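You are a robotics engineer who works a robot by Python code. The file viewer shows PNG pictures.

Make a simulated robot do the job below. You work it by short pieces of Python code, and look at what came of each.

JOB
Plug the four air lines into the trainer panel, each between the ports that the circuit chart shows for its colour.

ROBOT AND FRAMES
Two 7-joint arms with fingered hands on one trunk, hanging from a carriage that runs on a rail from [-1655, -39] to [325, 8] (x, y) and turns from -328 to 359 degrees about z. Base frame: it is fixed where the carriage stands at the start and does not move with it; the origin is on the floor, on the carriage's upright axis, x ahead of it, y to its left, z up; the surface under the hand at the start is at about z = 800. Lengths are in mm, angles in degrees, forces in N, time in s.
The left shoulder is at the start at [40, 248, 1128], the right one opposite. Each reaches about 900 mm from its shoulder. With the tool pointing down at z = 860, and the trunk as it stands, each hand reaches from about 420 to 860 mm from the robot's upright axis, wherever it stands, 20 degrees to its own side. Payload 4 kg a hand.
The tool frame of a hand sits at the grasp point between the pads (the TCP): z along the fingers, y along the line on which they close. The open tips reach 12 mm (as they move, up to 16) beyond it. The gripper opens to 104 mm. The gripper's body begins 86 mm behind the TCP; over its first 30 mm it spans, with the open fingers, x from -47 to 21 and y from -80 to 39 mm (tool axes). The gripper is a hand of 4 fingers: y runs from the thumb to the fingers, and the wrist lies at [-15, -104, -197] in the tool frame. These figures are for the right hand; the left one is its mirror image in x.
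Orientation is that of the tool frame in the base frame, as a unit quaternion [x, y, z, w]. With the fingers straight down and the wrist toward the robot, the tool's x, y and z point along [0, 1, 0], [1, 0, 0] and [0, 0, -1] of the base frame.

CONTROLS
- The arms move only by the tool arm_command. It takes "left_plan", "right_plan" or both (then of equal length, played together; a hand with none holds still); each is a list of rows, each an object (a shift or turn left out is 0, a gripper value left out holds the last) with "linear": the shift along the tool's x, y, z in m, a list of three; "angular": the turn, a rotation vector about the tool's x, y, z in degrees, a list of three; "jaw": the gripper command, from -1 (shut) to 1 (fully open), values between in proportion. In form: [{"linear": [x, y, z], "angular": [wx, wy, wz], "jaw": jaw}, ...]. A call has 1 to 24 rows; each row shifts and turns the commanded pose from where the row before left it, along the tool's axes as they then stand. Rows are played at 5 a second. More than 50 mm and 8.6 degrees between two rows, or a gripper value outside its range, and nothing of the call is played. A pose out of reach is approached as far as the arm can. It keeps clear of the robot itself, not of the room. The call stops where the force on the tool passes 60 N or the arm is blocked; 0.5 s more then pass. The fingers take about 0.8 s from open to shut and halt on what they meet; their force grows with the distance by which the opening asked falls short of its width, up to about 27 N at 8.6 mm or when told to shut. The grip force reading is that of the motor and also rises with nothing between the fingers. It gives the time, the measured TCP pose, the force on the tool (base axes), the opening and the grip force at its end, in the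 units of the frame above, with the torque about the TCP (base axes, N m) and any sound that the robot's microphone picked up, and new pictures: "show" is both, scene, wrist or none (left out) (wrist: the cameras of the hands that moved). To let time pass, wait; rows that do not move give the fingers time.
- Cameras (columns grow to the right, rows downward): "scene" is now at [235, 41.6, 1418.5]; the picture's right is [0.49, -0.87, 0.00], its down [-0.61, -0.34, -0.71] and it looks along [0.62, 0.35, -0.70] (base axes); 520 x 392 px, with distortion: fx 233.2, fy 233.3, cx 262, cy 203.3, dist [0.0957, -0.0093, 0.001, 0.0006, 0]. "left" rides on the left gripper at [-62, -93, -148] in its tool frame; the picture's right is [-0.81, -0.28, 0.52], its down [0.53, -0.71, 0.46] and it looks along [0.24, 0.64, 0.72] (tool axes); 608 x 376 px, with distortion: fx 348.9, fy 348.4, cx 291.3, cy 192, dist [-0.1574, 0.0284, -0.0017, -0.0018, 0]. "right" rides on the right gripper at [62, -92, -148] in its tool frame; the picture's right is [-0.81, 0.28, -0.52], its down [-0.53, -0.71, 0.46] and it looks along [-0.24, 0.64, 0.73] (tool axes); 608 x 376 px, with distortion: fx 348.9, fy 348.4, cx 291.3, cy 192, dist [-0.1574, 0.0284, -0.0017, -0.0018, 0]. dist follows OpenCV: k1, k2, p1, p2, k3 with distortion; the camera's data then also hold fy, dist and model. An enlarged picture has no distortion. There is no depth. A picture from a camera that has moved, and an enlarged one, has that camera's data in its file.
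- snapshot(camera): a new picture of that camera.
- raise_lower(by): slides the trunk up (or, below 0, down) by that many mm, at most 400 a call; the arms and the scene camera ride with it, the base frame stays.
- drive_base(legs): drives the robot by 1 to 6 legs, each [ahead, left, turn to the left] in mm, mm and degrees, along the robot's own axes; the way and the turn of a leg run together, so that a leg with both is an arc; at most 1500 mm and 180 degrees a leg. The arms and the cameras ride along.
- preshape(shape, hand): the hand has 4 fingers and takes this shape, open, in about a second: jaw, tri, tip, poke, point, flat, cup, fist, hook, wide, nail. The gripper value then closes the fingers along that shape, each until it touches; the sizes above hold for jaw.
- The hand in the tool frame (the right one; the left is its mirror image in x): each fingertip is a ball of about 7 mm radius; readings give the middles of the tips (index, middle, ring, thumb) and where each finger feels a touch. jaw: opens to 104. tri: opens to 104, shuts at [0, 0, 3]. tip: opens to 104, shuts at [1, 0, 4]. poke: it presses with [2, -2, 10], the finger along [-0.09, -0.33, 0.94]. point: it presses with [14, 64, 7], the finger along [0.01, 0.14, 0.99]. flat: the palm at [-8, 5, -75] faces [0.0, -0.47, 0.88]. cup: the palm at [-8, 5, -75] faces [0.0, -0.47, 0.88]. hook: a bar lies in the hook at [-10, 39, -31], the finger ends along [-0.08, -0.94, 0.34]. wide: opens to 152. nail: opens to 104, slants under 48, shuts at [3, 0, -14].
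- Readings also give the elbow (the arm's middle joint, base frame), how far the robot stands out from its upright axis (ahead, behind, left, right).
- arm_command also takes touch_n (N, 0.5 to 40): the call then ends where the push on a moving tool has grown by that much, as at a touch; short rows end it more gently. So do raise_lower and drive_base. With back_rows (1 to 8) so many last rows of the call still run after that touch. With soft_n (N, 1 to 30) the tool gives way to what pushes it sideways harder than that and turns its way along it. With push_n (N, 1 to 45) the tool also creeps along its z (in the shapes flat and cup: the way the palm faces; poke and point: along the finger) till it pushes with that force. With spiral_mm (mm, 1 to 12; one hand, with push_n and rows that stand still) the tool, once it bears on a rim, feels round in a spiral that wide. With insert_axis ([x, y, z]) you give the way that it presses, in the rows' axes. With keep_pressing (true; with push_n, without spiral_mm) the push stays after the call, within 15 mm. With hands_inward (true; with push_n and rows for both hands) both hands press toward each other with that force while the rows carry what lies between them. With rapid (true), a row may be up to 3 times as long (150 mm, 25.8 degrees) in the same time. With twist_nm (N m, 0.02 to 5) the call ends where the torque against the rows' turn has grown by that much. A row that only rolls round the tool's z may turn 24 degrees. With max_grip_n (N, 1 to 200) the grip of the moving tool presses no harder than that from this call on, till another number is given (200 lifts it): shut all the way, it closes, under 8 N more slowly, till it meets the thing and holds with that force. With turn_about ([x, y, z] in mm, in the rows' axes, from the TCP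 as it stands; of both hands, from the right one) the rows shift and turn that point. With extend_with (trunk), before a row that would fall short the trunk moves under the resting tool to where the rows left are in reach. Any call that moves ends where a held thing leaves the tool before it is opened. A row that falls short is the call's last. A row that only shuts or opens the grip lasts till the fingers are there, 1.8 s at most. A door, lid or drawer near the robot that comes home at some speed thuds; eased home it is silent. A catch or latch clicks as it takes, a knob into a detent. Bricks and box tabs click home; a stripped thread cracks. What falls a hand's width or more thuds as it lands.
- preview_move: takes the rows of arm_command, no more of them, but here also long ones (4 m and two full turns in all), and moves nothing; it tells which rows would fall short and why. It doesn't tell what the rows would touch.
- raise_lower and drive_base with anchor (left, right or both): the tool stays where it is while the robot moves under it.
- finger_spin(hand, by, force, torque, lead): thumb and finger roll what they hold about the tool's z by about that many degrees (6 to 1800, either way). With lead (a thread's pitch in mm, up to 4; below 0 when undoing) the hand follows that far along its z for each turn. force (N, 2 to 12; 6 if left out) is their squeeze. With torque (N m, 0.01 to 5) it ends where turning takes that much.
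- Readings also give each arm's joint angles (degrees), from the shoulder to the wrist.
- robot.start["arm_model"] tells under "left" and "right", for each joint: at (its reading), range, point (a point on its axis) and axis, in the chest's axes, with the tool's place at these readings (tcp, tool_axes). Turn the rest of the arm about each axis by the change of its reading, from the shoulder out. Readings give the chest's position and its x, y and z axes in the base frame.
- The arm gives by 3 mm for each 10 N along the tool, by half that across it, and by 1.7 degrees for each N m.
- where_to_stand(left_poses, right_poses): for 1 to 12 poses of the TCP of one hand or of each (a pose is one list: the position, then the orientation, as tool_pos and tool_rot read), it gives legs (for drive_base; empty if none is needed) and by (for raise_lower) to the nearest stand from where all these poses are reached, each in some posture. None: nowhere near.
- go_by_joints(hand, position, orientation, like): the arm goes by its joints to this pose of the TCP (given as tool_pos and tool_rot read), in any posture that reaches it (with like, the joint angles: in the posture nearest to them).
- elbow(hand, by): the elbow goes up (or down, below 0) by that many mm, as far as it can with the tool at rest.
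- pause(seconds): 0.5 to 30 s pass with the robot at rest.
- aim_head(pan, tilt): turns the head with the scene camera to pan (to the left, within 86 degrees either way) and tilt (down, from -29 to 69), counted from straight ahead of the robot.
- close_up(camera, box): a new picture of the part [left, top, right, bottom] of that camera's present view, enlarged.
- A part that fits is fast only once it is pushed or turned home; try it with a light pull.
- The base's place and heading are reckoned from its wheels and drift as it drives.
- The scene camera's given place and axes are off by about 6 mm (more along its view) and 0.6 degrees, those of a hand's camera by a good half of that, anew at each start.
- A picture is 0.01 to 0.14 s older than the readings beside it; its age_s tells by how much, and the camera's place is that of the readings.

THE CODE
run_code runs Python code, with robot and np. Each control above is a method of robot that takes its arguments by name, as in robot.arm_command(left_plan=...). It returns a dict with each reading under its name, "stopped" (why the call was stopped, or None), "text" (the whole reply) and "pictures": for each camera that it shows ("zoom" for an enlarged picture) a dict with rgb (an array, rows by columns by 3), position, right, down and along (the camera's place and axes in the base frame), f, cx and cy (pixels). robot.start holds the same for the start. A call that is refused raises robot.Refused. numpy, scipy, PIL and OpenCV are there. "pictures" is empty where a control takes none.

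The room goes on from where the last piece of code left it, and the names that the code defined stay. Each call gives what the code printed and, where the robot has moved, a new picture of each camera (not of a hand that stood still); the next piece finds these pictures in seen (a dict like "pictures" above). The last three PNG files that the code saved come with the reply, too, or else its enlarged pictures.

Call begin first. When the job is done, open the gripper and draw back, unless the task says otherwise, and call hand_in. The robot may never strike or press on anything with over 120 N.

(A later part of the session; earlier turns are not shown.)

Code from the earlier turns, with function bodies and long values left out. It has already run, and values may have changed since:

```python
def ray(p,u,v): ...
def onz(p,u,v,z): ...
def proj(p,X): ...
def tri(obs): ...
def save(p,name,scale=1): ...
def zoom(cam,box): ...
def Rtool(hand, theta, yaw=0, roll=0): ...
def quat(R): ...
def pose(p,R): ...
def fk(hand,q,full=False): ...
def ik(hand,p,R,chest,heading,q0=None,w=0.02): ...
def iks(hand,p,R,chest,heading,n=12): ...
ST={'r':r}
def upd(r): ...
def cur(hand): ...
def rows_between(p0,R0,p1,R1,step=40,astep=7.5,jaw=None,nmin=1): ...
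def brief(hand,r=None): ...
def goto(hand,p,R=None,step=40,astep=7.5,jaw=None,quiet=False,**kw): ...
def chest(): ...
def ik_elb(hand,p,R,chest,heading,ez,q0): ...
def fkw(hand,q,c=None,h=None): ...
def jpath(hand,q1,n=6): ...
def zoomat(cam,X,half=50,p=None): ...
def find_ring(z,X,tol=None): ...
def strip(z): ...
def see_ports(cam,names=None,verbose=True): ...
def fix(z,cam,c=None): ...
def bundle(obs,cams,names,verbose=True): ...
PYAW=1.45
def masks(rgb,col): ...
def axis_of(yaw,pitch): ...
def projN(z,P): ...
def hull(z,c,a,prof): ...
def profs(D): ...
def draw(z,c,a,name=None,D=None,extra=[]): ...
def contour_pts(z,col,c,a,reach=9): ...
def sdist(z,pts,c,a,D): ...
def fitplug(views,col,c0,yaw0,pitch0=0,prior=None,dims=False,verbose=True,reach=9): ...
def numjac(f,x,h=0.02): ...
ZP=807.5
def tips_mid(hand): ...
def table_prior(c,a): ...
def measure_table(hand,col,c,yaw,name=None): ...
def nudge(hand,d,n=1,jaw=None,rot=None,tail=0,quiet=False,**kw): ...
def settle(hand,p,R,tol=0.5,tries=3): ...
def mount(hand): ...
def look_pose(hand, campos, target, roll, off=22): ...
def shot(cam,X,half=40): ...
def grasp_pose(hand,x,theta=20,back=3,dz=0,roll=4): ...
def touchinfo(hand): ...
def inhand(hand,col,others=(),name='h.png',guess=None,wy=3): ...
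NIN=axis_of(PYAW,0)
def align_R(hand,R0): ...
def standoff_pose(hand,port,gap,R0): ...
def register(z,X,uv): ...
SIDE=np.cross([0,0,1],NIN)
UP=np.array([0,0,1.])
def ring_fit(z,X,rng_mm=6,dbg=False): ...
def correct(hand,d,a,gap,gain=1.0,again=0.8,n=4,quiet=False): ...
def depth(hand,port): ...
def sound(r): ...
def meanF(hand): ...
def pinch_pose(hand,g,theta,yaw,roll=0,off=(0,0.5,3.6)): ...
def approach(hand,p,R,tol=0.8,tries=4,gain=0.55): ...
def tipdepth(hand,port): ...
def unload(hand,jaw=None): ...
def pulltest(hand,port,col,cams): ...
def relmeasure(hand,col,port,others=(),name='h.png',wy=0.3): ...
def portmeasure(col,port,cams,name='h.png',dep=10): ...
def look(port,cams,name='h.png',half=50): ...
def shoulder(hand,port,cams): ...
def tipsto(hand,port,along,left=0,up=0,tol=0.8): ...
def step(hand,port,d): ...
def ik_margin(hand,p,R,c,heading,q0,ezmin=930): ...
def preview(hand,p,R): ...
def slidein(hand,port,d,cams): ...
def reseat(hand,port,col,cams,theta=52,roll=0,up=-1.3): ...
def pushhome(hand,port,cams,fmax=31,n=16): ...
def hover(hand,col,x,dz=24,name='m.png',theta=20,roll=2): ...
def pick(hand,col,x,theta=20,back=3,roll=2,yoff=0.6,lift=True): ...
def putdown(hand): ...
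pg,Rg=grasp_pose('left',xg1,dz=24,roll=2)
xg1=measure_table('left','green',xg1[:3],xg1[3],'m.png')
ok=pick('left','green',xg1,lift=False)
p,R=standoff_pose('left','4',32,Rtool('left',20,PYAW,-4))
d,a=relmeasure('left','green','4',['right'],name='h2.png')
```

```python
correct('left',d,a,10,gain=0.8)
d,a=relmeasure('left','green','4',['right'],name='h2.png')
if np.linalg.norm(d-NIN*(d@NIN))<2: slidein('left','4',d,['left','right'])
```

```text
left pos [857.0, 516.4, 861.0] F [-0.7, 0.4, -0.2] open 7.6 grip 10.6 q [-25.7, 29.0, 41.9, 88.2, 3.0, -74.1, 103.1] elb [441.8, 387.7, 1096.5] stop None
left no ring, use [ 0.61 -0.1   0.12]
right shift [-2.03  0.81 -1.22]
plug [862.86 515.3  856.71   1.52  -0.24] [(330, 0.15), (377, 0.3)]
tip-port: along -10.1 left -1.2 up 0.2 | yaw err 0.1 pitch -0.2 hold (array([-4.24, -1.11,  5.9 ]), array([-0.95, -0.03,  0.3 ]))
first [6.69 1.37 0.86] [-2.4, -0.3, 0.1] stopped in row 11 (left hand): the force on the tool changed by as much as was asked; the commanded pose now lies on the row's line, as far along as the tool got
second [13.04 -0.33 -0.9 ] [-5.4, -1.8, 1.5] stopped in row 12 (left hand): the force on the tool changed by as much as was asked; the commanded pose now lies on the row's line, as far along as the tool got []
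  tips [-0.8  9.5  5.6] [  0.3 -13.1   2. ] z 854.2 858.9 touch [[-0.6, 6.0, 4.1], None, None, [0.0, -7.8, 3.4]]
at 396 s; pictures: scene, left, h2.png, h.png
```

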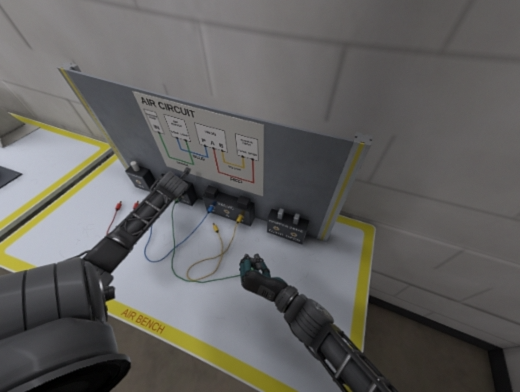

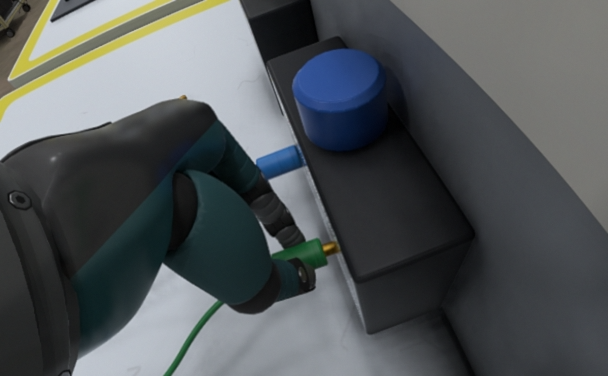

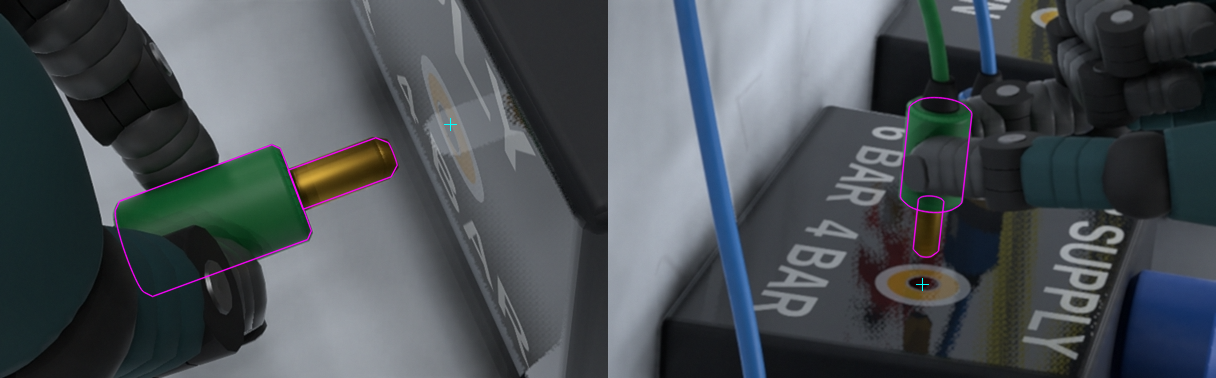

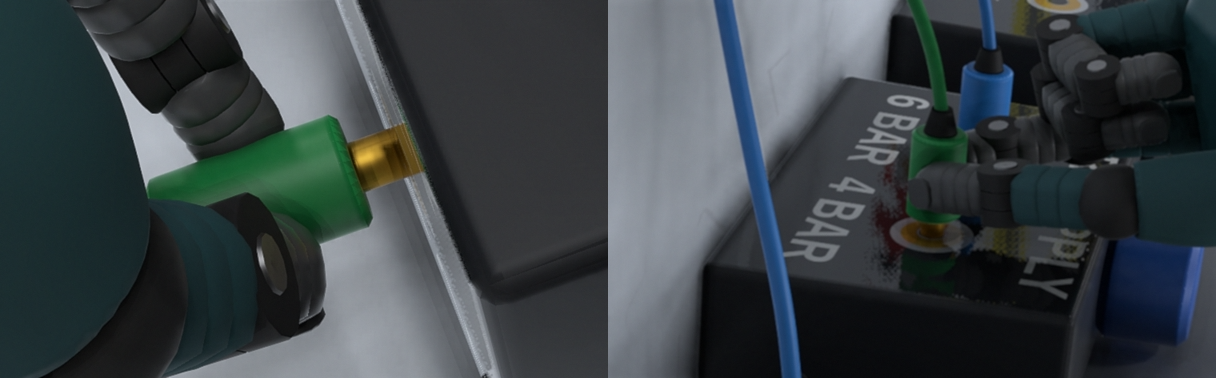

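```python
reseat('left','4','green',['left','right'])
```

```text
left pos [859.1, 515.4, 858.6] F [0.6, -0.7, 0.1] open 28.2 grip 0.1 q [-27.9, 11.2, 45.6, 91.1, -26.9, -37.4, 131.6] elb [365.0, 330.8, 1063.7] stop None
   err [ 0.3 -0.5  0.3] 0.25
left shift [0.69 0.06 0.61]
right shift [-1.3   0.61 -0.27]
plug [882.26 516.93 857.12   1.29  -1.01] [(260, 0.42), (341, 0.6)]
tip-port: along 9.4 left -0.2 up 0.2 | yaw err -0.2 pitch -1.0
tips [-38.88  -2.2   -0.32]
  tips [-0.5  8.6  2.6] [ -0.1 -10.2   1.1] z 856.1 856.7 touch [[-1.0, 4.0, 5.6], None, None, [0.7, -3.8, 4.0]]
[-1.31  0.11  1.14] [-41.44  -1.46  -0.04]
at 411 s; pictures: scene, left, h.png, h2.png
```

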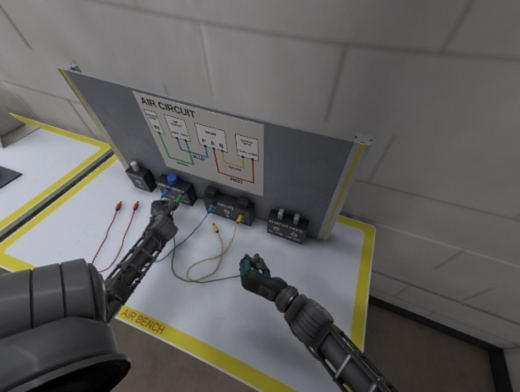

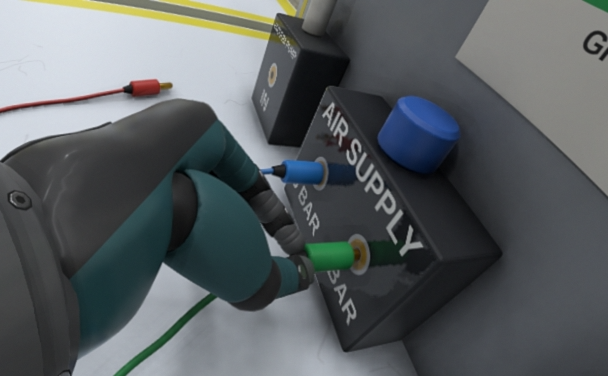

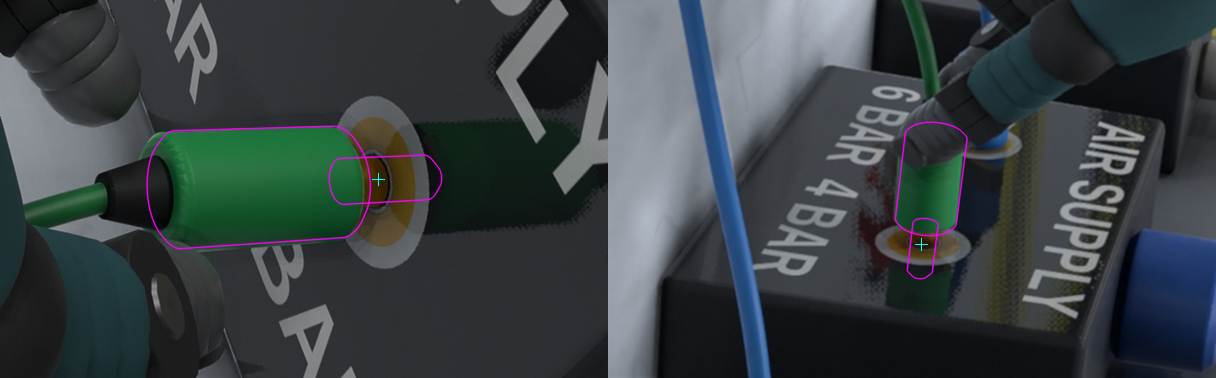

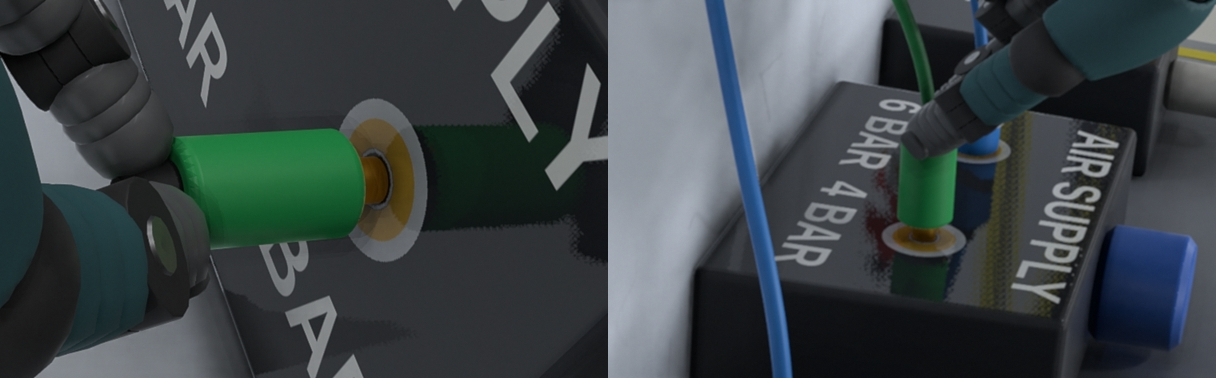

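```python
def pushhome(hand,port,cams,fmax=31,n=16):
    F=meanF(hand); snapped=False
    for i in range(n):
        fy=F@SIDE; corr=SIDE*np.clip(fy*0.25,-0.7,0.7)*(abs(fy)>1.0)
        if abs(F[2])>1.3: corr=corr+UP*np.clip(F[2]*0.25,-0.7,0.7)
        r=nudge(hand,NIN*2.0+corr,n=2,tail=2,quiet=True); F=np.array(r[hand+'_mean force'])
        print(tipdepth(hand,port),F,r[hand+'_grasp_force'],r[hand+'_fingertips'][0],r[hand+'_fingertips'][3],sound(r),r['stopped'] or '')
        if sound(r): snapped=True; break
        if F@NIN<-fmax or tipdepth(hand,port)[0]>-27 or r['stopped']: break
    touchinfo(hand); look(port,cams); return snapped
pushhome('left','4',['left','right'])
```

```text
[-40.12  -0.69  -0.24] [-3.58 -0.16  1.16] 5.2 [-0.5, 8.6, 2.6] [-0.1, -10.2, 1.1] [] 
[-39.37  -0.84  -0.08] [-6.23  0.28  1.95] 4.9 [-2.0, 7.9, 3.3] [-0.1, -10.2, 1.1] [] 
[-39.29  -0.5   -0.54] [-9.3   0.12  2.3 ] 4.9 [-1.4, 7.3, 3.1] [1.0, -8.9, 1.6] [] 
[-39.1   -0.4   -0.53] [-13.46  -0.78   3.81] 9.8 [-1.5, 6.7, 3.2] [1.0, -8.9, 1.6] [] 
[-38.75  -1.71  -0.2 ] [-15.05  -0.56   3.3 ] 13.5 [-2.5, 5.5, 3.1] [1.0, -8.9, 1.6] [] 
[-37.88  -0.46  -0.38] [-17.38  -0.72   3.61] 11.4 [-1.7, 6.7, 3.5] [1.2, -9.6, 3.4] [] 
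[-37.8   -0.77  -0.02] [-20.93  -0.39   5.24] 12.2 [-1.4, 5.0, 3.1] [1.0, -9.9, 3.5] [] 
[-37.98  -0.38   0.4 ] [-23.69  -1.7    5.27] 22.6 [-1.4, 5.0, 3.1] [1.4, -8.9, 2.6] [] 
[-37.98  -0.37   0.49] [-25.74  -2.35   6.13] 24.9 [-1.4, 5.0, 3.1] [1.4, -8.9, 2.6] [] 
[-38.48  -0.16   0.29] [-29.64  -2.93   6.91] 25.0 [-1.4, 5.0, 3.1] [1.4, -8.9, 2.6] [] 
[-38.38  -0.26   0.49] [-31.85  -1.09   6.26] 24.7 [-1.4, 5.0, 3.1] [1.4, -8.9, 2.6] [] 
  tips [-1.4  5.   3.1] [ 1.4 -8.9  2.6] z 857.8 856.1 touch [[-1.2, 3.5, 6.8], None, None, [1.1, -4.3, 4.0]]
at 425 s; pictures: scene, right, left, h.png
```

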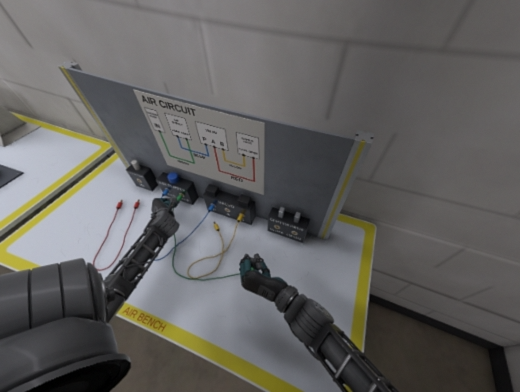

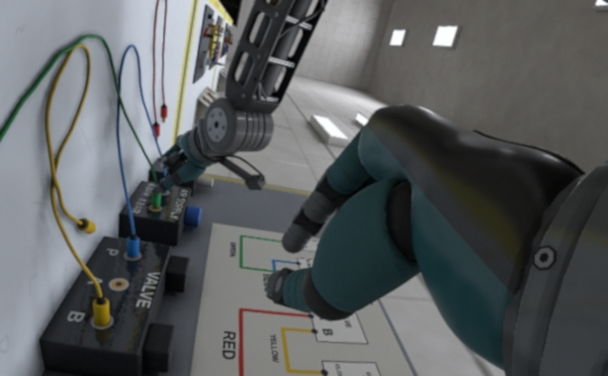

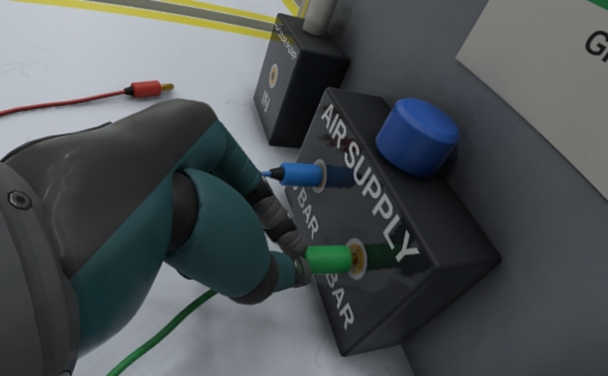

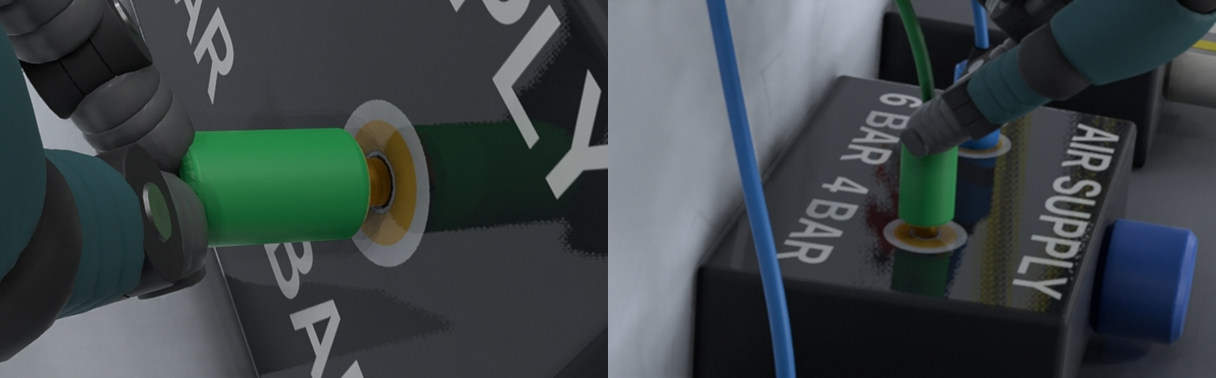

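```python
for i in range(7):
    F=np.array(ST['r']['left_mean force'])
    r=step('left','4',UP*1.3-NIN*0.3+SIDE*np.clip(0.25*F@SIDE,-.6,.6))
    if sound(r) or r['stopped'] or r['left_mean force'][2]<0.5: break
look('4',['left','right'])
```

```text
[-37.91   0.13   1.15] [-30.95  -0.68   4.26] 24.7 [-1.4, 5.0, 3.1] [1.7, -8.3, 3.3] [[-2.2, 4.2, 7.4], None, None, [1.2, -3.8, 3.6]] [] 
[-36.26  -0.06   2.24] [-29.97  -0.65   3.65] 24.4 [-1.4, 5.0, 3.1] [1.2, -8.0, 2.0] [[-2.2, 4.4, 6.5], None, None, [2.1, -3.0, 3.6]] [] 
[-32.33   0.61   6.26] [-26.29  -0.78   2.35] 24.4 [-1.4, 5.0, 3.1] [2.0, -4.6, 1.3] [[0.8, 5.6, 9.3], None, None, [2.9, -6.2, 7.9]] [('heard', 'snap')]
at 428 s; pictures: scene, left, h.png
```

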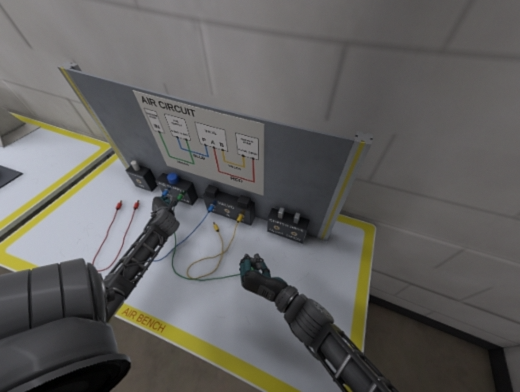

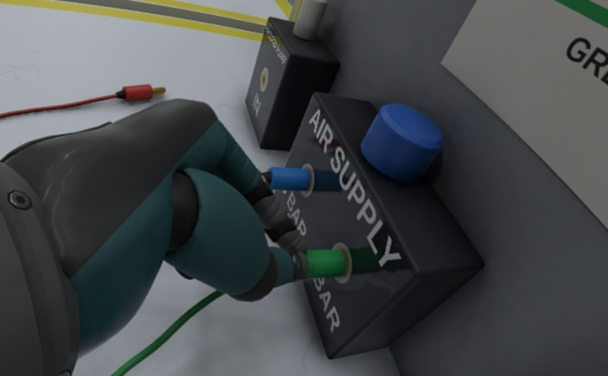

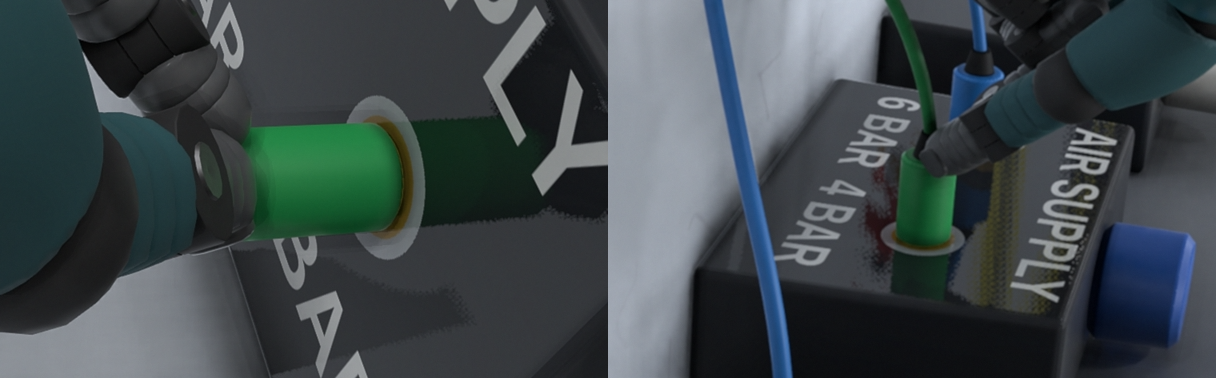

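```python
def finish(hand,port,col,cams):
    F=np.array(ST['r'][hand+'_force']); f=F@NIN
    nudge(hand,NIN*np.clip(f*0.6,-16,-3),n=3,tail=1,quiet=True)
    upd(robot.arm_command(**{hand+'_plan':[{'jaw':-0.45}]*4},max_grip_n=22)); brief(hand)
    tipsto(hand,port,-32,0,-0.5,tol=1.2)
    return pulltest(hand,port,col,cams)
x=finish('left','4','green',['left','right'])
nudge('left',[-40,0,60],n=2)
p,R=look_pose('right',np.array([620,-330,960.]),[885,86,850],-100); print(preview('right',p,R)[:100]); goto('right',p,R)
goto('left',[790,480,1020],Rtool('left',25,-5,-2))
a=zoomat('scene',np.array([700,230,805.]),90); save(a,'m.png',1.5)
```

```text
left pos [871.5, 510.6, 869.6] F [-0.3, -0.1, -0.2] open 27.0 grip 0.1 q [-26.9, 12.2, 45.5, 91.6, -25.4, -38.8, 130.1] elb [375.1, 329.8, 1062.3] stop None
tips [-33.55   0.74  -1.56]
  tips [-1.  10.5  2.7] [  0.1 -14.7   1.8] z 855.1 854.9 touch [[-0.9, 6.3, 3.4], None, None, [-0.1, -8.9, 2.1]]
  pull 1.8 N, tips [-17.29  -1.67  -1.35] []
  pull 3.7 N, tips [-17.5   -1.77  -1.15] []
left pos [860.0, 517.4, 882.0] F [0.3, -0.4, -0.2] open 34.5 grip 0.2 q [-29.7, 11.7, 46.4, 94.8, -23.1, -39.6, 129.2] elb [359.9, 334.5, 1068.9] stop None
left shift [0.62 0.9  0.95]
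right shift [-0.43 -0.32 -3.07]
plug [890.24 517.99 856.3   -1.89   1.34] [(349, 0.43), (428, 0.76)]
tip-port: along 17.3 left -1.0 up 0.6 | yaw err -3.3 pitch 1.3
left pos [819.3, 516.7, 940.2] F [0.6, 0.4, 0.2] open 34.5 grip 0.1 q [-42.0, 11.2, 47.7, 109.5, -15.8, -46.3, 130.3] elb [311.6, 366.2, 1102.5] stop None
every row is in reach
right fingertips at the last pose, as now bent (base frame): [[735.0, -176.0, 
right pos [736.5, -191.7, 998.2] F [-0.1, 0.6, -0.2] open 12.4 grip 0.1 q [80.2, 15.9, -128.1, 72.7, -141.3, -49.4, 150.1] elb [359.6, -451.6, 1279.1] stop None
   err [-0.2 -2.2  3.5] 0.17
left pos [788.1, 482.8, 1019.6] F [-0.8, 0.1, 0.7] open 34.5 grip 0.1 q [-49.3, 22.5, 57.2, 125.5, 14.4, -81.8, 102.7] elb [339.1, 425.9, 1147.2] stop None
   err [-1.9  2.8 -0.4] 0.23
at 448 s; pictures: scene, right, left, h.png, m.png
```

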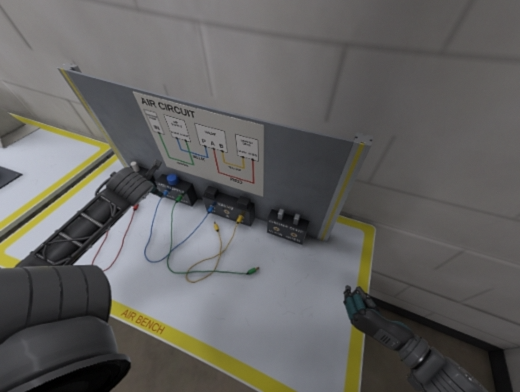

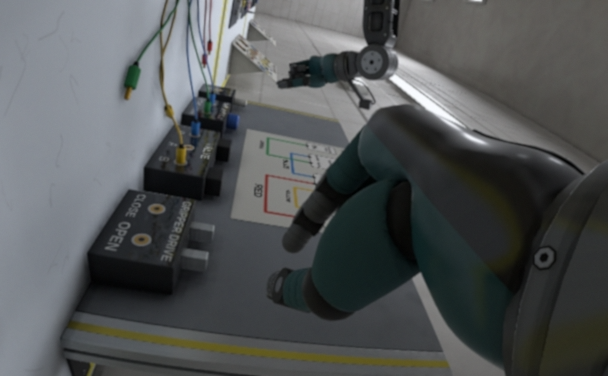

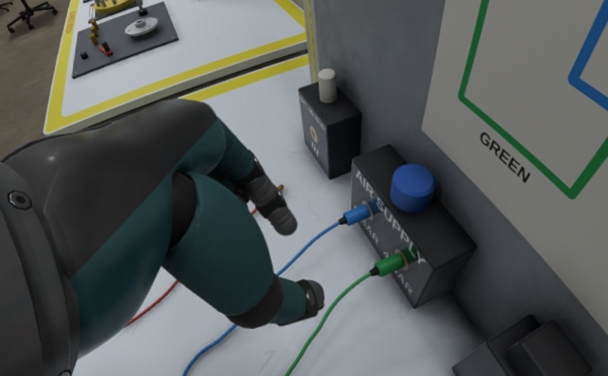

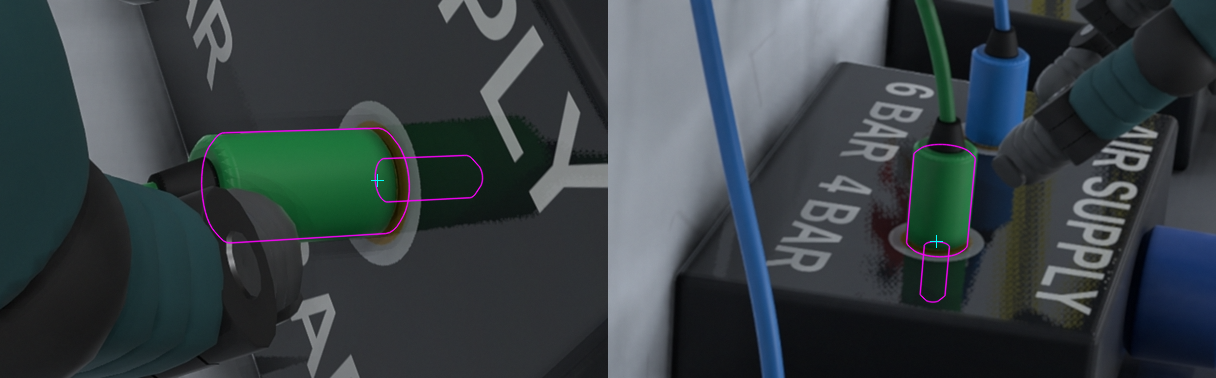

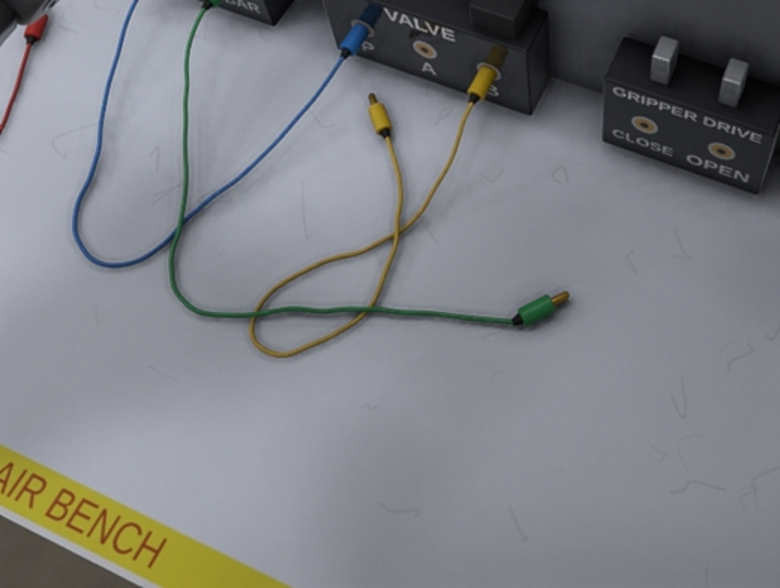

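```python
za=fix(a,'scene'); c0=onz(za,537/1.5,309/1.5,ZP); c1=onz(za,566/1.5,295/1.5,ZP); yw=np.degrees(np.arctan2(*(c1-c0)[[1,0]])); print(c0,yw)
xg2=fitplug([fix(zoomat('scene',c0,42),'scene')],'green',c0,yw,prior=table_prior)
goto('left',[760,200,960],Rtool('left',25,-20,-2))
xg2=hover('left','green',xg2)
```

```text
[739.45 112.31 807.5 ] -40.004288920145775
plug [738.64 112.7  807.5  -39.07   0.  ] [(164, 0.24)]
left pos [762.1, 197.2, 963.2] F [0.0, 0.0, 0.1] open 34.5 grip 0.0 q [-34.1, 23.0, 9.8, 137.1, -17.0, -96.0, 117.1] elb [380.9, 375.8, 1089.2] stop None
   err [ 2.1 -2.8  3.2] 0.2
every row is in reach
left fingertips at the last pose, as now bent (base frame): [[750.0, 132.0, 829.0], [714.0, 129.0, 875.0], [698.0, 139.0, 878.0], [720.0, 
left pos [734.5, 118.0, 834.2] F [0.2, 0.2, -0.5] open 30.5 grip 0.1 q [-30.5, 24.6, -8.1, 119.7, -22.8, -78.4, 116.8] elb [394.5, 366.2, 1075.5] stop None
   err [-1.   2.6 -0.3] 0.38
plug [740.27 113.31 807.51 -38.6    0.01] [(293, 0.25)]
at 454 s; pictures: scene, left, m.png
```

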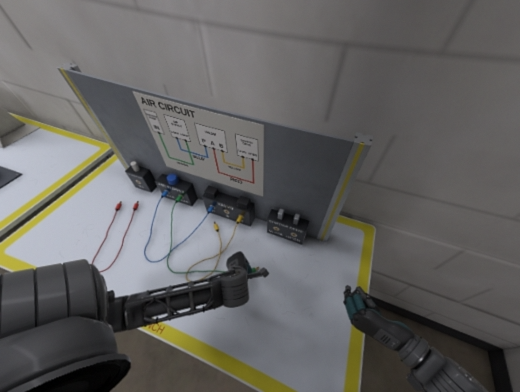

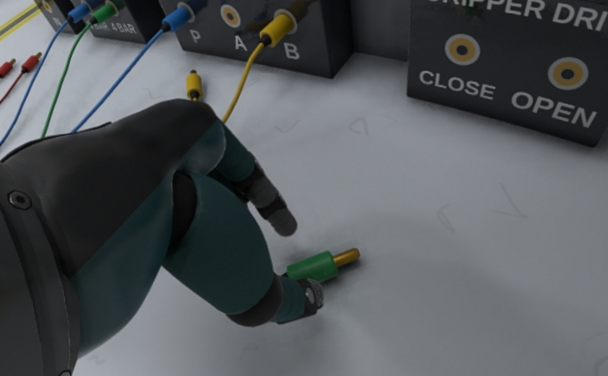

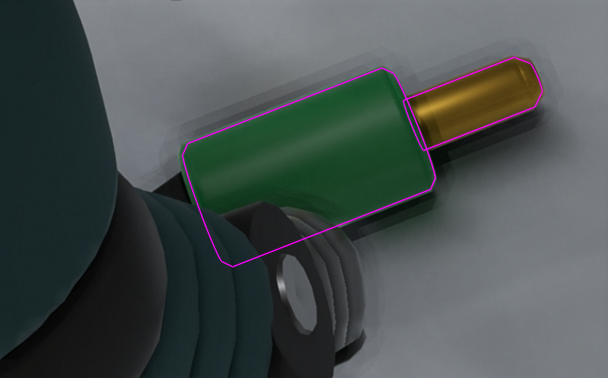

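```python
if pick('left','green',xg2):
    upd(robot.arm_command(left_plan=[{'jaw':-1}]*2,max_grip_n=24))
    goto('left',[780,220,980],Rtool('left',22,-25,-2),step=15,astep=4)
    goto('left',[800,400,1070],Rtool('left',25,-10,-2),step=15,astep=4)
    goto('left',[790,520,1070],Rtool('left',25,-10,-2),step=15,astep=4); touchinfo('left')
    a=zoomat('scene',np.array([680,400,805.]),90); save(a,'m.png',1.5)
```

```text
approach err [ 0.8  0.2 -1. ] 0.35
left pos [738.0, 115.6, 813.4] F [0.1, 0.7, 0.4] open 30.6 grip 0.0 q [-29.0, 23.8, -9.5, 115.5, -24.4, -76.5, 118.8] elb [392.7, 358.9, 1075.7] stop stopped in row 9 (left hand): the force on the tool changed by as much as was asked; the commanded pose now lies on the row's line, as far along as the tool got
  tips [-0.1 22.4  4.2] [ -0.2 -23.1   3.1] z 808.7 811.4 touch [[5.2, 22.6, 11.7], None, None, None]
  tips [-0.9 11.4  4.4] [  0.  -14.4   3.2] z 808.2 809.9 touch [[-1.6, 5.9, 4.2], None, None, [-0.2, -9.6, 3.2]]
left pos [736.6, 114.9, 812.3] F [1.0, -0.6, -0.4] open 10.4 grip 18.0 q [-29.2, 23.7, -9.5, 115.6, -24.4, -76.4, 118.8] elb [395.0, 358.4, 1070.5] stop None
  tips [-2.  11.2  4. ] [  0.2 -13.    1.9] z 808.8 810.9 touch [[-1.6, 7.8, 3.1], None, None, [-1.5, -7.9, 2.4]]
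left pos [737.1, 114.4, 858.3] F [-0.7, 0.0, -0.1] open 9.5 grip 18.3 q [-30.3, 24.9, -7.4, 123.6, -22.1, -82.3, 115.3] elb [394.2, 366.0, 1078.3] stop None
  tips [-0.8 11.8  3.8] [  0.2 -13.    1.9] z 854.6 856.9 touch [[-0.8, 6.8, 3.9], None, None, [-1.4, -8.4, 2.1]]
left pos [780.5, 219.5, 980.2] F [-0.1, -0.7, 0.4] open 8.7 grip 24.2 q [-34.4, 26.9, 17.5, 137.2, -7.1, -95.5, 108.8] elb [398.0, 394.7, 1098.3] stop None
   err [ 0.5 -0.5  0.2] 0.23
left pos [799.3, 401.2, 1071.9] F [-0.2, -0.6, -0.1] open 8.5 grip 24.1 q [-40.9, 24.6, 54.2, 135.8, 12.1, -95.6, 99.2] elb [370.6, 416.4, 1121.4] stop None
   err [-0.7  1.2  1.9] 0.27
left pos [788.9, 520.1, 1068.5] F [0.3, 0.2, -1.1] open 8.5 grip 23.6 q [-45.1, 21.0, 68.9, 124.1, 22.1, -82.0, 85.9] elb [340.2, 421.7, 1136.7] stop None
   err [-1.1  0.1 -1.5] 0.24
  tips [-0.9  9.4  4.2] [ -0.4 -13.3   1.6] z 1064.8 1067.6 touch [[-0.6, 7.7, 4.1], None, None, [-0.7, -7.8, 1.5]]
at 476 s; pictures: scene, left, m.png
```

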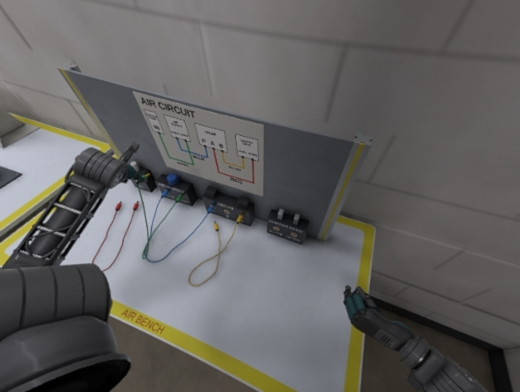

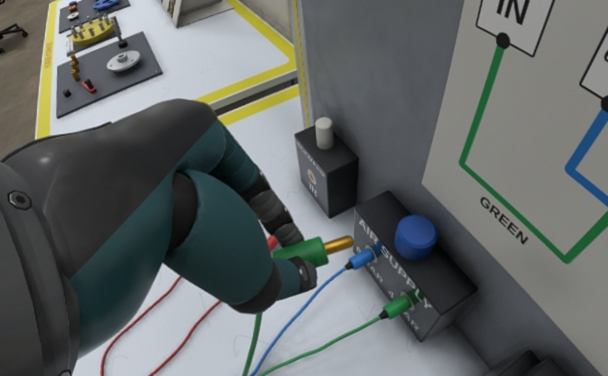

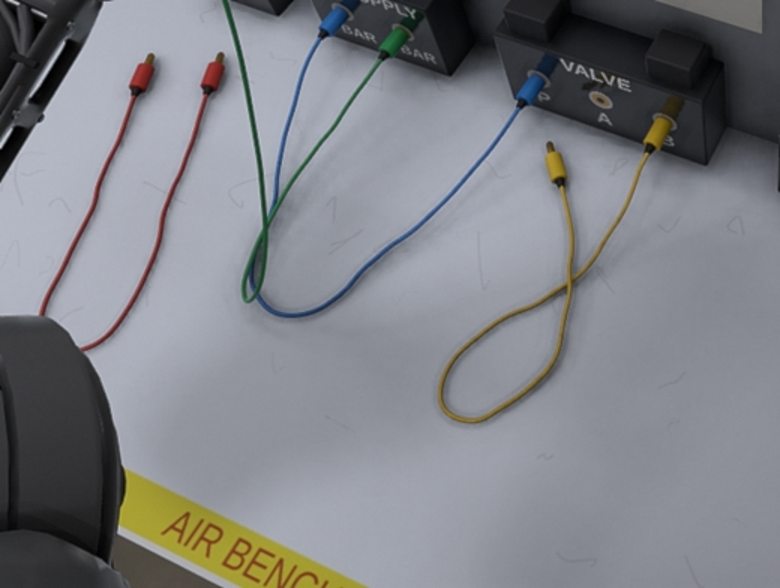

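```python
goto('left',[795,470,960],Rtool('left',20,-5,-2),step=12,astep=4)
goto('left',[795,450,860],Rtool('left',20,-5,-2),step=12,astep=4); touchinfo('left')
a=zoomat('scene',np.array([680,400,805.]),90); save(a,'m.png',1.5)
```

```text
left pos [797.5, 468.8, 962.2] F [-0.1, -0.1, 0.2] open 8.5 grip 24.1 q [-39.7, 20.4, 50.0, 118.6, 6.5, -82.7, 98.1] elb [358.3, 402.1, 1110.0] stop None
   err [ 2.5 -1.2  2.2] 0.41
left pos [795.3, 450.3, 859.4] F [-0.1, 0.3, 0.8] open 8.6 grip 24.5 q [-35.9, 16.8, 39.7, 107.2, -3.6, -71.4, 104.2] elb [355.3, 372.1, 1091.9] stop None
   err [ 0.3  0.3 -0.6] 0.16
  tips [-0.9  9.4  4.2] [  0.  -13.    1.9] z 855.4 858.1 touch [[-1.5, 7.4, 3.7], None, None, [0.3, -8.2, 1.9]]
at 481 s; pictures: scene, left, m.png
```

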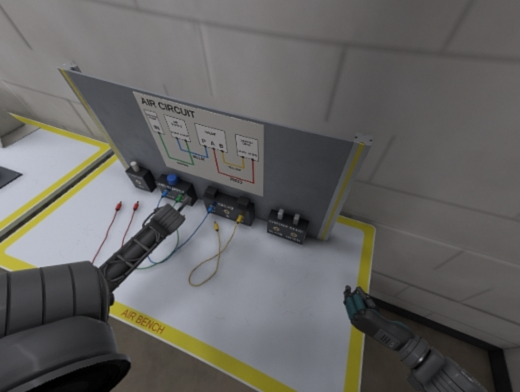

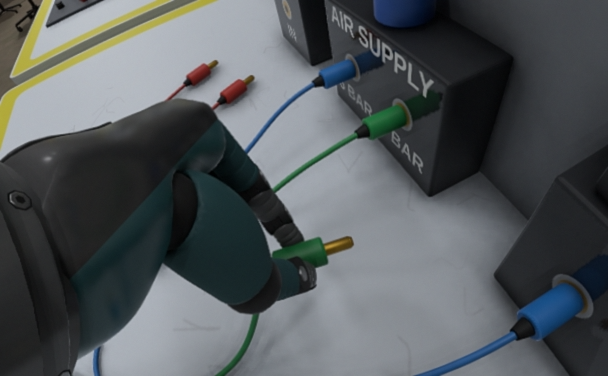

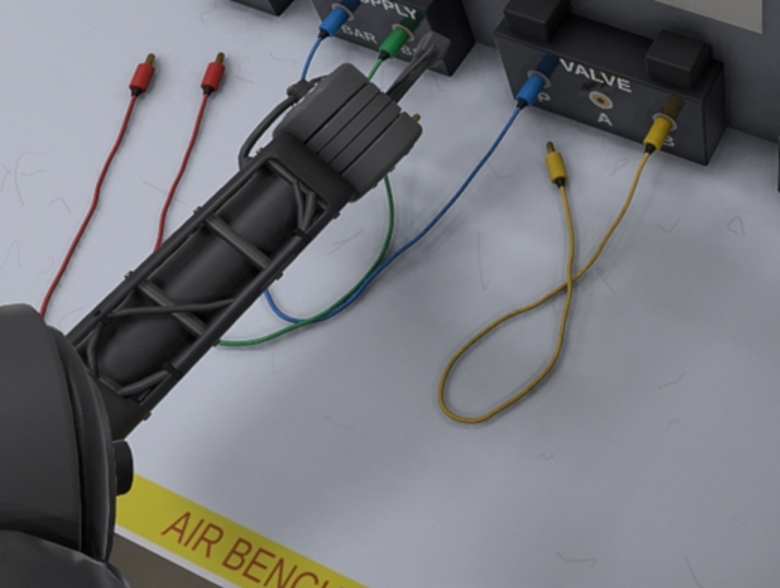

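```python
goto('left',[800,448,840],Rtool('left',20,12,-2),step=12,astep=4)
putdown('left')
goto('left',[790,340,930],Rtool('left',25,10,-2))
a=zoomat('scene',np.array([680,480,805.]),90); save(a,'m.png',1.5)
```

```text
left pos [797.6, 446.4, 839.7] F [-0.5, -0.1, -0.3] open 8.6 grip 23.7 q [-26.2, 15.3, 37.6, 101.2, -12.0, -81.7, 115.4] elb [390.5, 337.5, 1065.0] stop None
   err [-2.4 -1.6 -0.3] 0.17
left pos [797.9, 447.6, 812.7] F [-0.6, -0.9, 1.1] open 8.9 grip 24.3 q [-24.7, 14.8, 36.4, 96.4, -13.6, -77.9, 116.7] elb [391.3, 333.0, 1060.9] stop stopped in row 9 (left hand): the force on the tool changed by as much as was asked; the commanded pose now lies on the row's line, as far along as the tool got
left pos [797.2, 445.2, 863.0] F [-0.3, -0.4, 0.1] open 30.6 grip 0.0 q [-26.2, 14.6, 39.4, 104.9, -11.7, -84.5, 112.7] elb [386.8, 337.3, 1063.3] stop None
left pos [788.3, 342.7, 929.3] F [-0.7, 0.6, -0.7] open 30.5 grip 0.0 q [-27.4, 13.6, 28.1, 122.2, -18.5, -97.9, 120.6] elb [374.0, 329.7, 1059.2] stop None
   err [-1.7  2.7 -0.7] 0.45
at 491 s; pictures: scene, left, m.png
```

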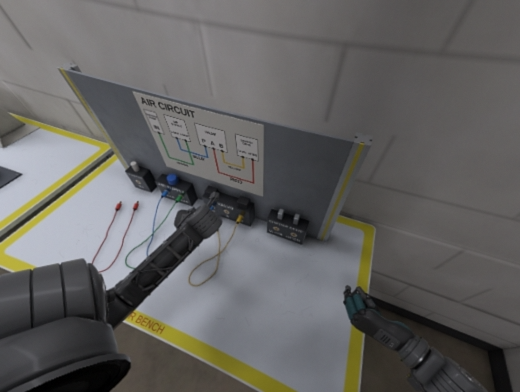

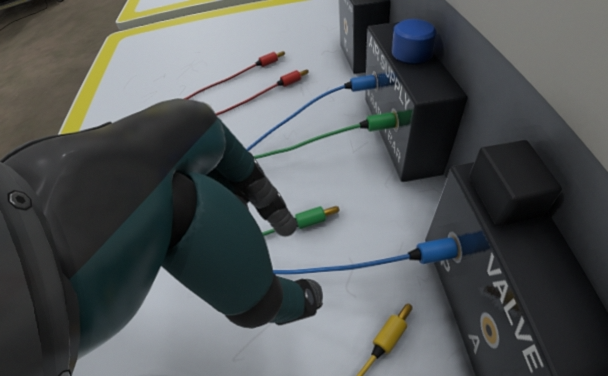

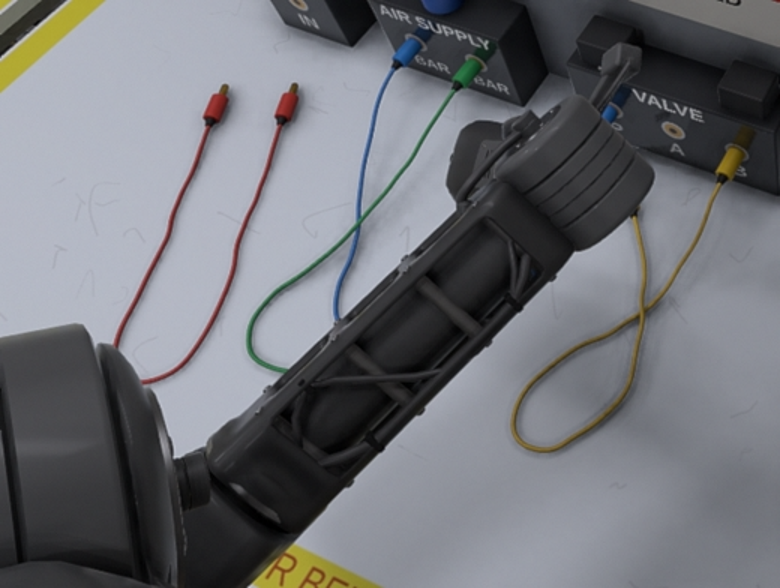

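```python
pl_=fix(seen['left'],'left'); c0=onz(pl_,391,333,ZP); c1=onz(pl_,408,306,ZP); yw=np.degrees(np.arctan2(*(c1-c0)[[1,0]])); print(c0,yw)
xy2=measure_table('left','yellow',c0,yw,'m.png')
xx=xy2.copy(); xx[3]=min(xx[3],40)
pg,Rg=grasp_pose('left',xx,dz=24,roll=2); print(preview('left',pg,Rg)[:300])
```

```text
[849.9 325.6 807.5] 45.054482282117476
plug [849.08 325.13 807.5   42.93   0.  ] [(271, 0.06)]
every row is in reach
left fingertips at the last pose, as now bent (base frame): [[835.0, 340.0, 830.0], [832.0, 304.0, 876.0], [819.0, 290.0, 879.0], [864.0, 304.0, 833.0]]
at 491 s; pictures: scene, m.png
```

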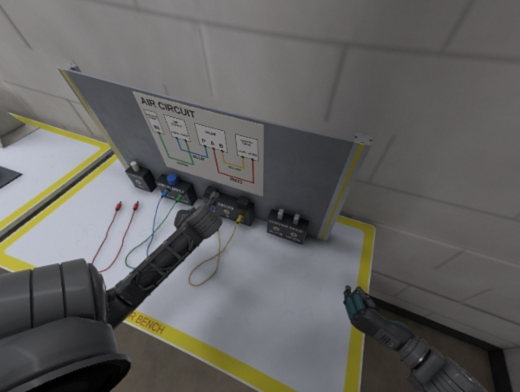

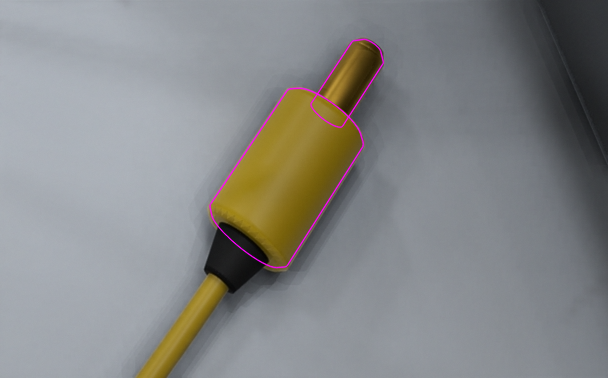

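```python
xx=xy2.copy(); xx[3]=37
pg,Rg=grasp_pose('left',xx,dz=24,roll=2,theta=22)
goto('left',pg+[-15,0,45],Rg,step=12,astep=5)
goto('left',pg,Rg,step=6,touch_n=4); upd(robot.pause(seconds=0.5))
xy2=measure_table('left','yellow',xy2[:3],xy2[3],'m.png')
save(zoomat('right',np.array([870,290,890.]),90),'m2.png')
```

```text
left pos [834.5, 319.5, 879.4] F [-0.2, 0.6, 0.2] open 30.5 grip 0.0 q [-3.8, 12.5, 25.5, 97.3, -27.1, -110.1, 135.2] elb [475.0, 249.9, 1037.2] stop None
   err [ 3.8 -3.2 -0.1] 0.45
left pos [845.9, 325.0, 836.5] F [0.1, 0.6, 0.5] open 30.5 grip 0.0 q [-2.0, 12.7, 25.0, 88.2, -26.8, -103.4, 139.4] elb [484.6, 245.2, 1038.0] stop None
   err [0.2 2.3 2. ] 0.43
plug [849.6  324.83 807.5   42.79   0.01] [(361, 0.1)]
at 496 s; pictures: scene, left, m.png, m2.png
```

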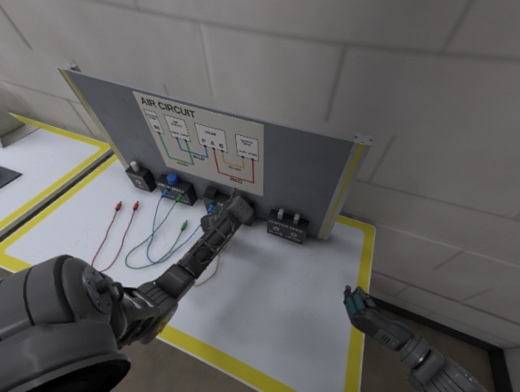

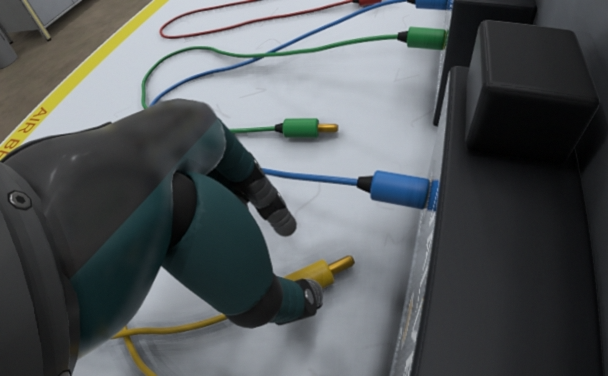

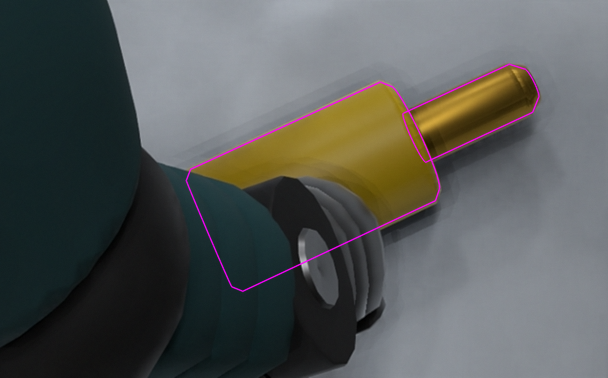

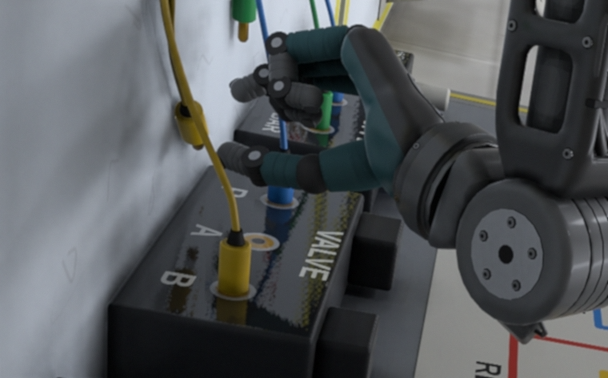

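```python
xx=xy2.copy(); xx[3]=39
if pick('left','yellow',xx,theta=22,lift=False):
    nudge('left',[-6,-4,16],n=3,quiet=True)
    goto('left',[805,295,900],Rtool('left',22,15,-2),step=10,astep=4); touchinfo('left')
    upd(robot.arm_command(left_plan=[{'jaw':-1}]*2,max_grip_n=22))
    goto('left',[790,190,930],Rtool('left',22,-10,-2),step=12,astep=4)
    goto('left',[815,90,890],Rtool('left',22,-5,-4),step=12,astep=4); touchinfo('left')
    x=inhand('left','yellow',['right'],wy=0.3)
```

```text
approach err [-0.4 -0.2  1. ] 0.24
left pos [845.8, 321.0, 814.6] F [-0.3, -0.2, 0.8] open 30.5 grip 0.0 q [0.1, 12.0, 25.0, 83.0, -27.5, -101.4, 142.1] elb [492.5, 236.7, 1034.5] stop stopped in row 8 (left hand): the force on the tool changed by as much as was asked; the commanded pose now lies on the row's line, as far along as the tool got
  tips [ 0.5 22.6  4.1] [ -0.6 -23.4   3.2] z 809.8 812.7 touch [[6.2, 24.5, 12.1], None, None, None]
  tips [-0.3 12.3  4. ] [  0.1 -12.8   2.8] z 810.4 812.2 touch [[-0.5, 8.0, 4.8], None, None, [0.3, -6.3, 3.8]]
left pos [845.7, 321.1, 814.3] F [0.2, 0.1, -0.5] open 6.9 grip 18.2 q [0.0, 12.0, 25.1, 83.0, -27.5, -101.3, 142.1] elb [492.5, 236.7, 1034.5] stop None
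  tips [-0.9 11.1  4.1] [  0.4 -12.1   2.9] z 810.4 811.9 touch [[-1.1, 7.4, 4.0], None, None, [0.5, -7.8, 2.5]]
left pos [805.2, 294.0, 899.1] F [0.0, -0.9, -1.0] open 6.9 grip 18.2 q [-17.1, 11.9, 21.4, 113.8, -24.1, -103.6, 124.1] elb [414.9, 289.1, 1041.3] stop None
   err [ 0.2 -1.  -0.9] 0.31
  tips [-0.9 11.1  4.1] [  0.4 -12.1   2.9] z 895.2 896.7 touch [[-1.2, 8.1, 4.8], None, None, [0.4, -7.1, 3.1]]
left pos [790.2, 190.6, 931.9] F [0.0, 0.2, -0.4] open 5.9 grip 22.1 q [-21.4, 14.8, 8.5, 125.8, -24.1, -100.9, 115.0] elb [402.8, 309.2, 1046.0] stop None
   err [0.2 0.6 1.9] 0.47
left pos [815.5, 89.2, 890.1] F [0.7, -0.2, -0.6] open 5.8 grip 21.8 q [-5.8, 7.8, -2.0, 108.6, -31.6, -102.9, 123.2] elb [445.2, 225.4, 1024.4] stop None
   err [ 0.5 -0.8  0.1] 0.41
  tips [-0.9 11.1  4.1] [ -0.6 -11.9   2.9] z 885.8 888.6 touch [[-0.5, 7.3, 4.5], None, None, [-0.5, -7.3, 2.8]]
plug [824.61  90.92 883.78  -6.42   0.79] [(286, 0.16), (482, 0.2)]
in hand centre [-5.97  3.01  9.  ] axis [-0.93 -0.02  0.36] tip world [854.17  87.6  884.19] yaw/pitch [-6.42  0.79]
at 512 s; pictures: scene, left, h.png
```

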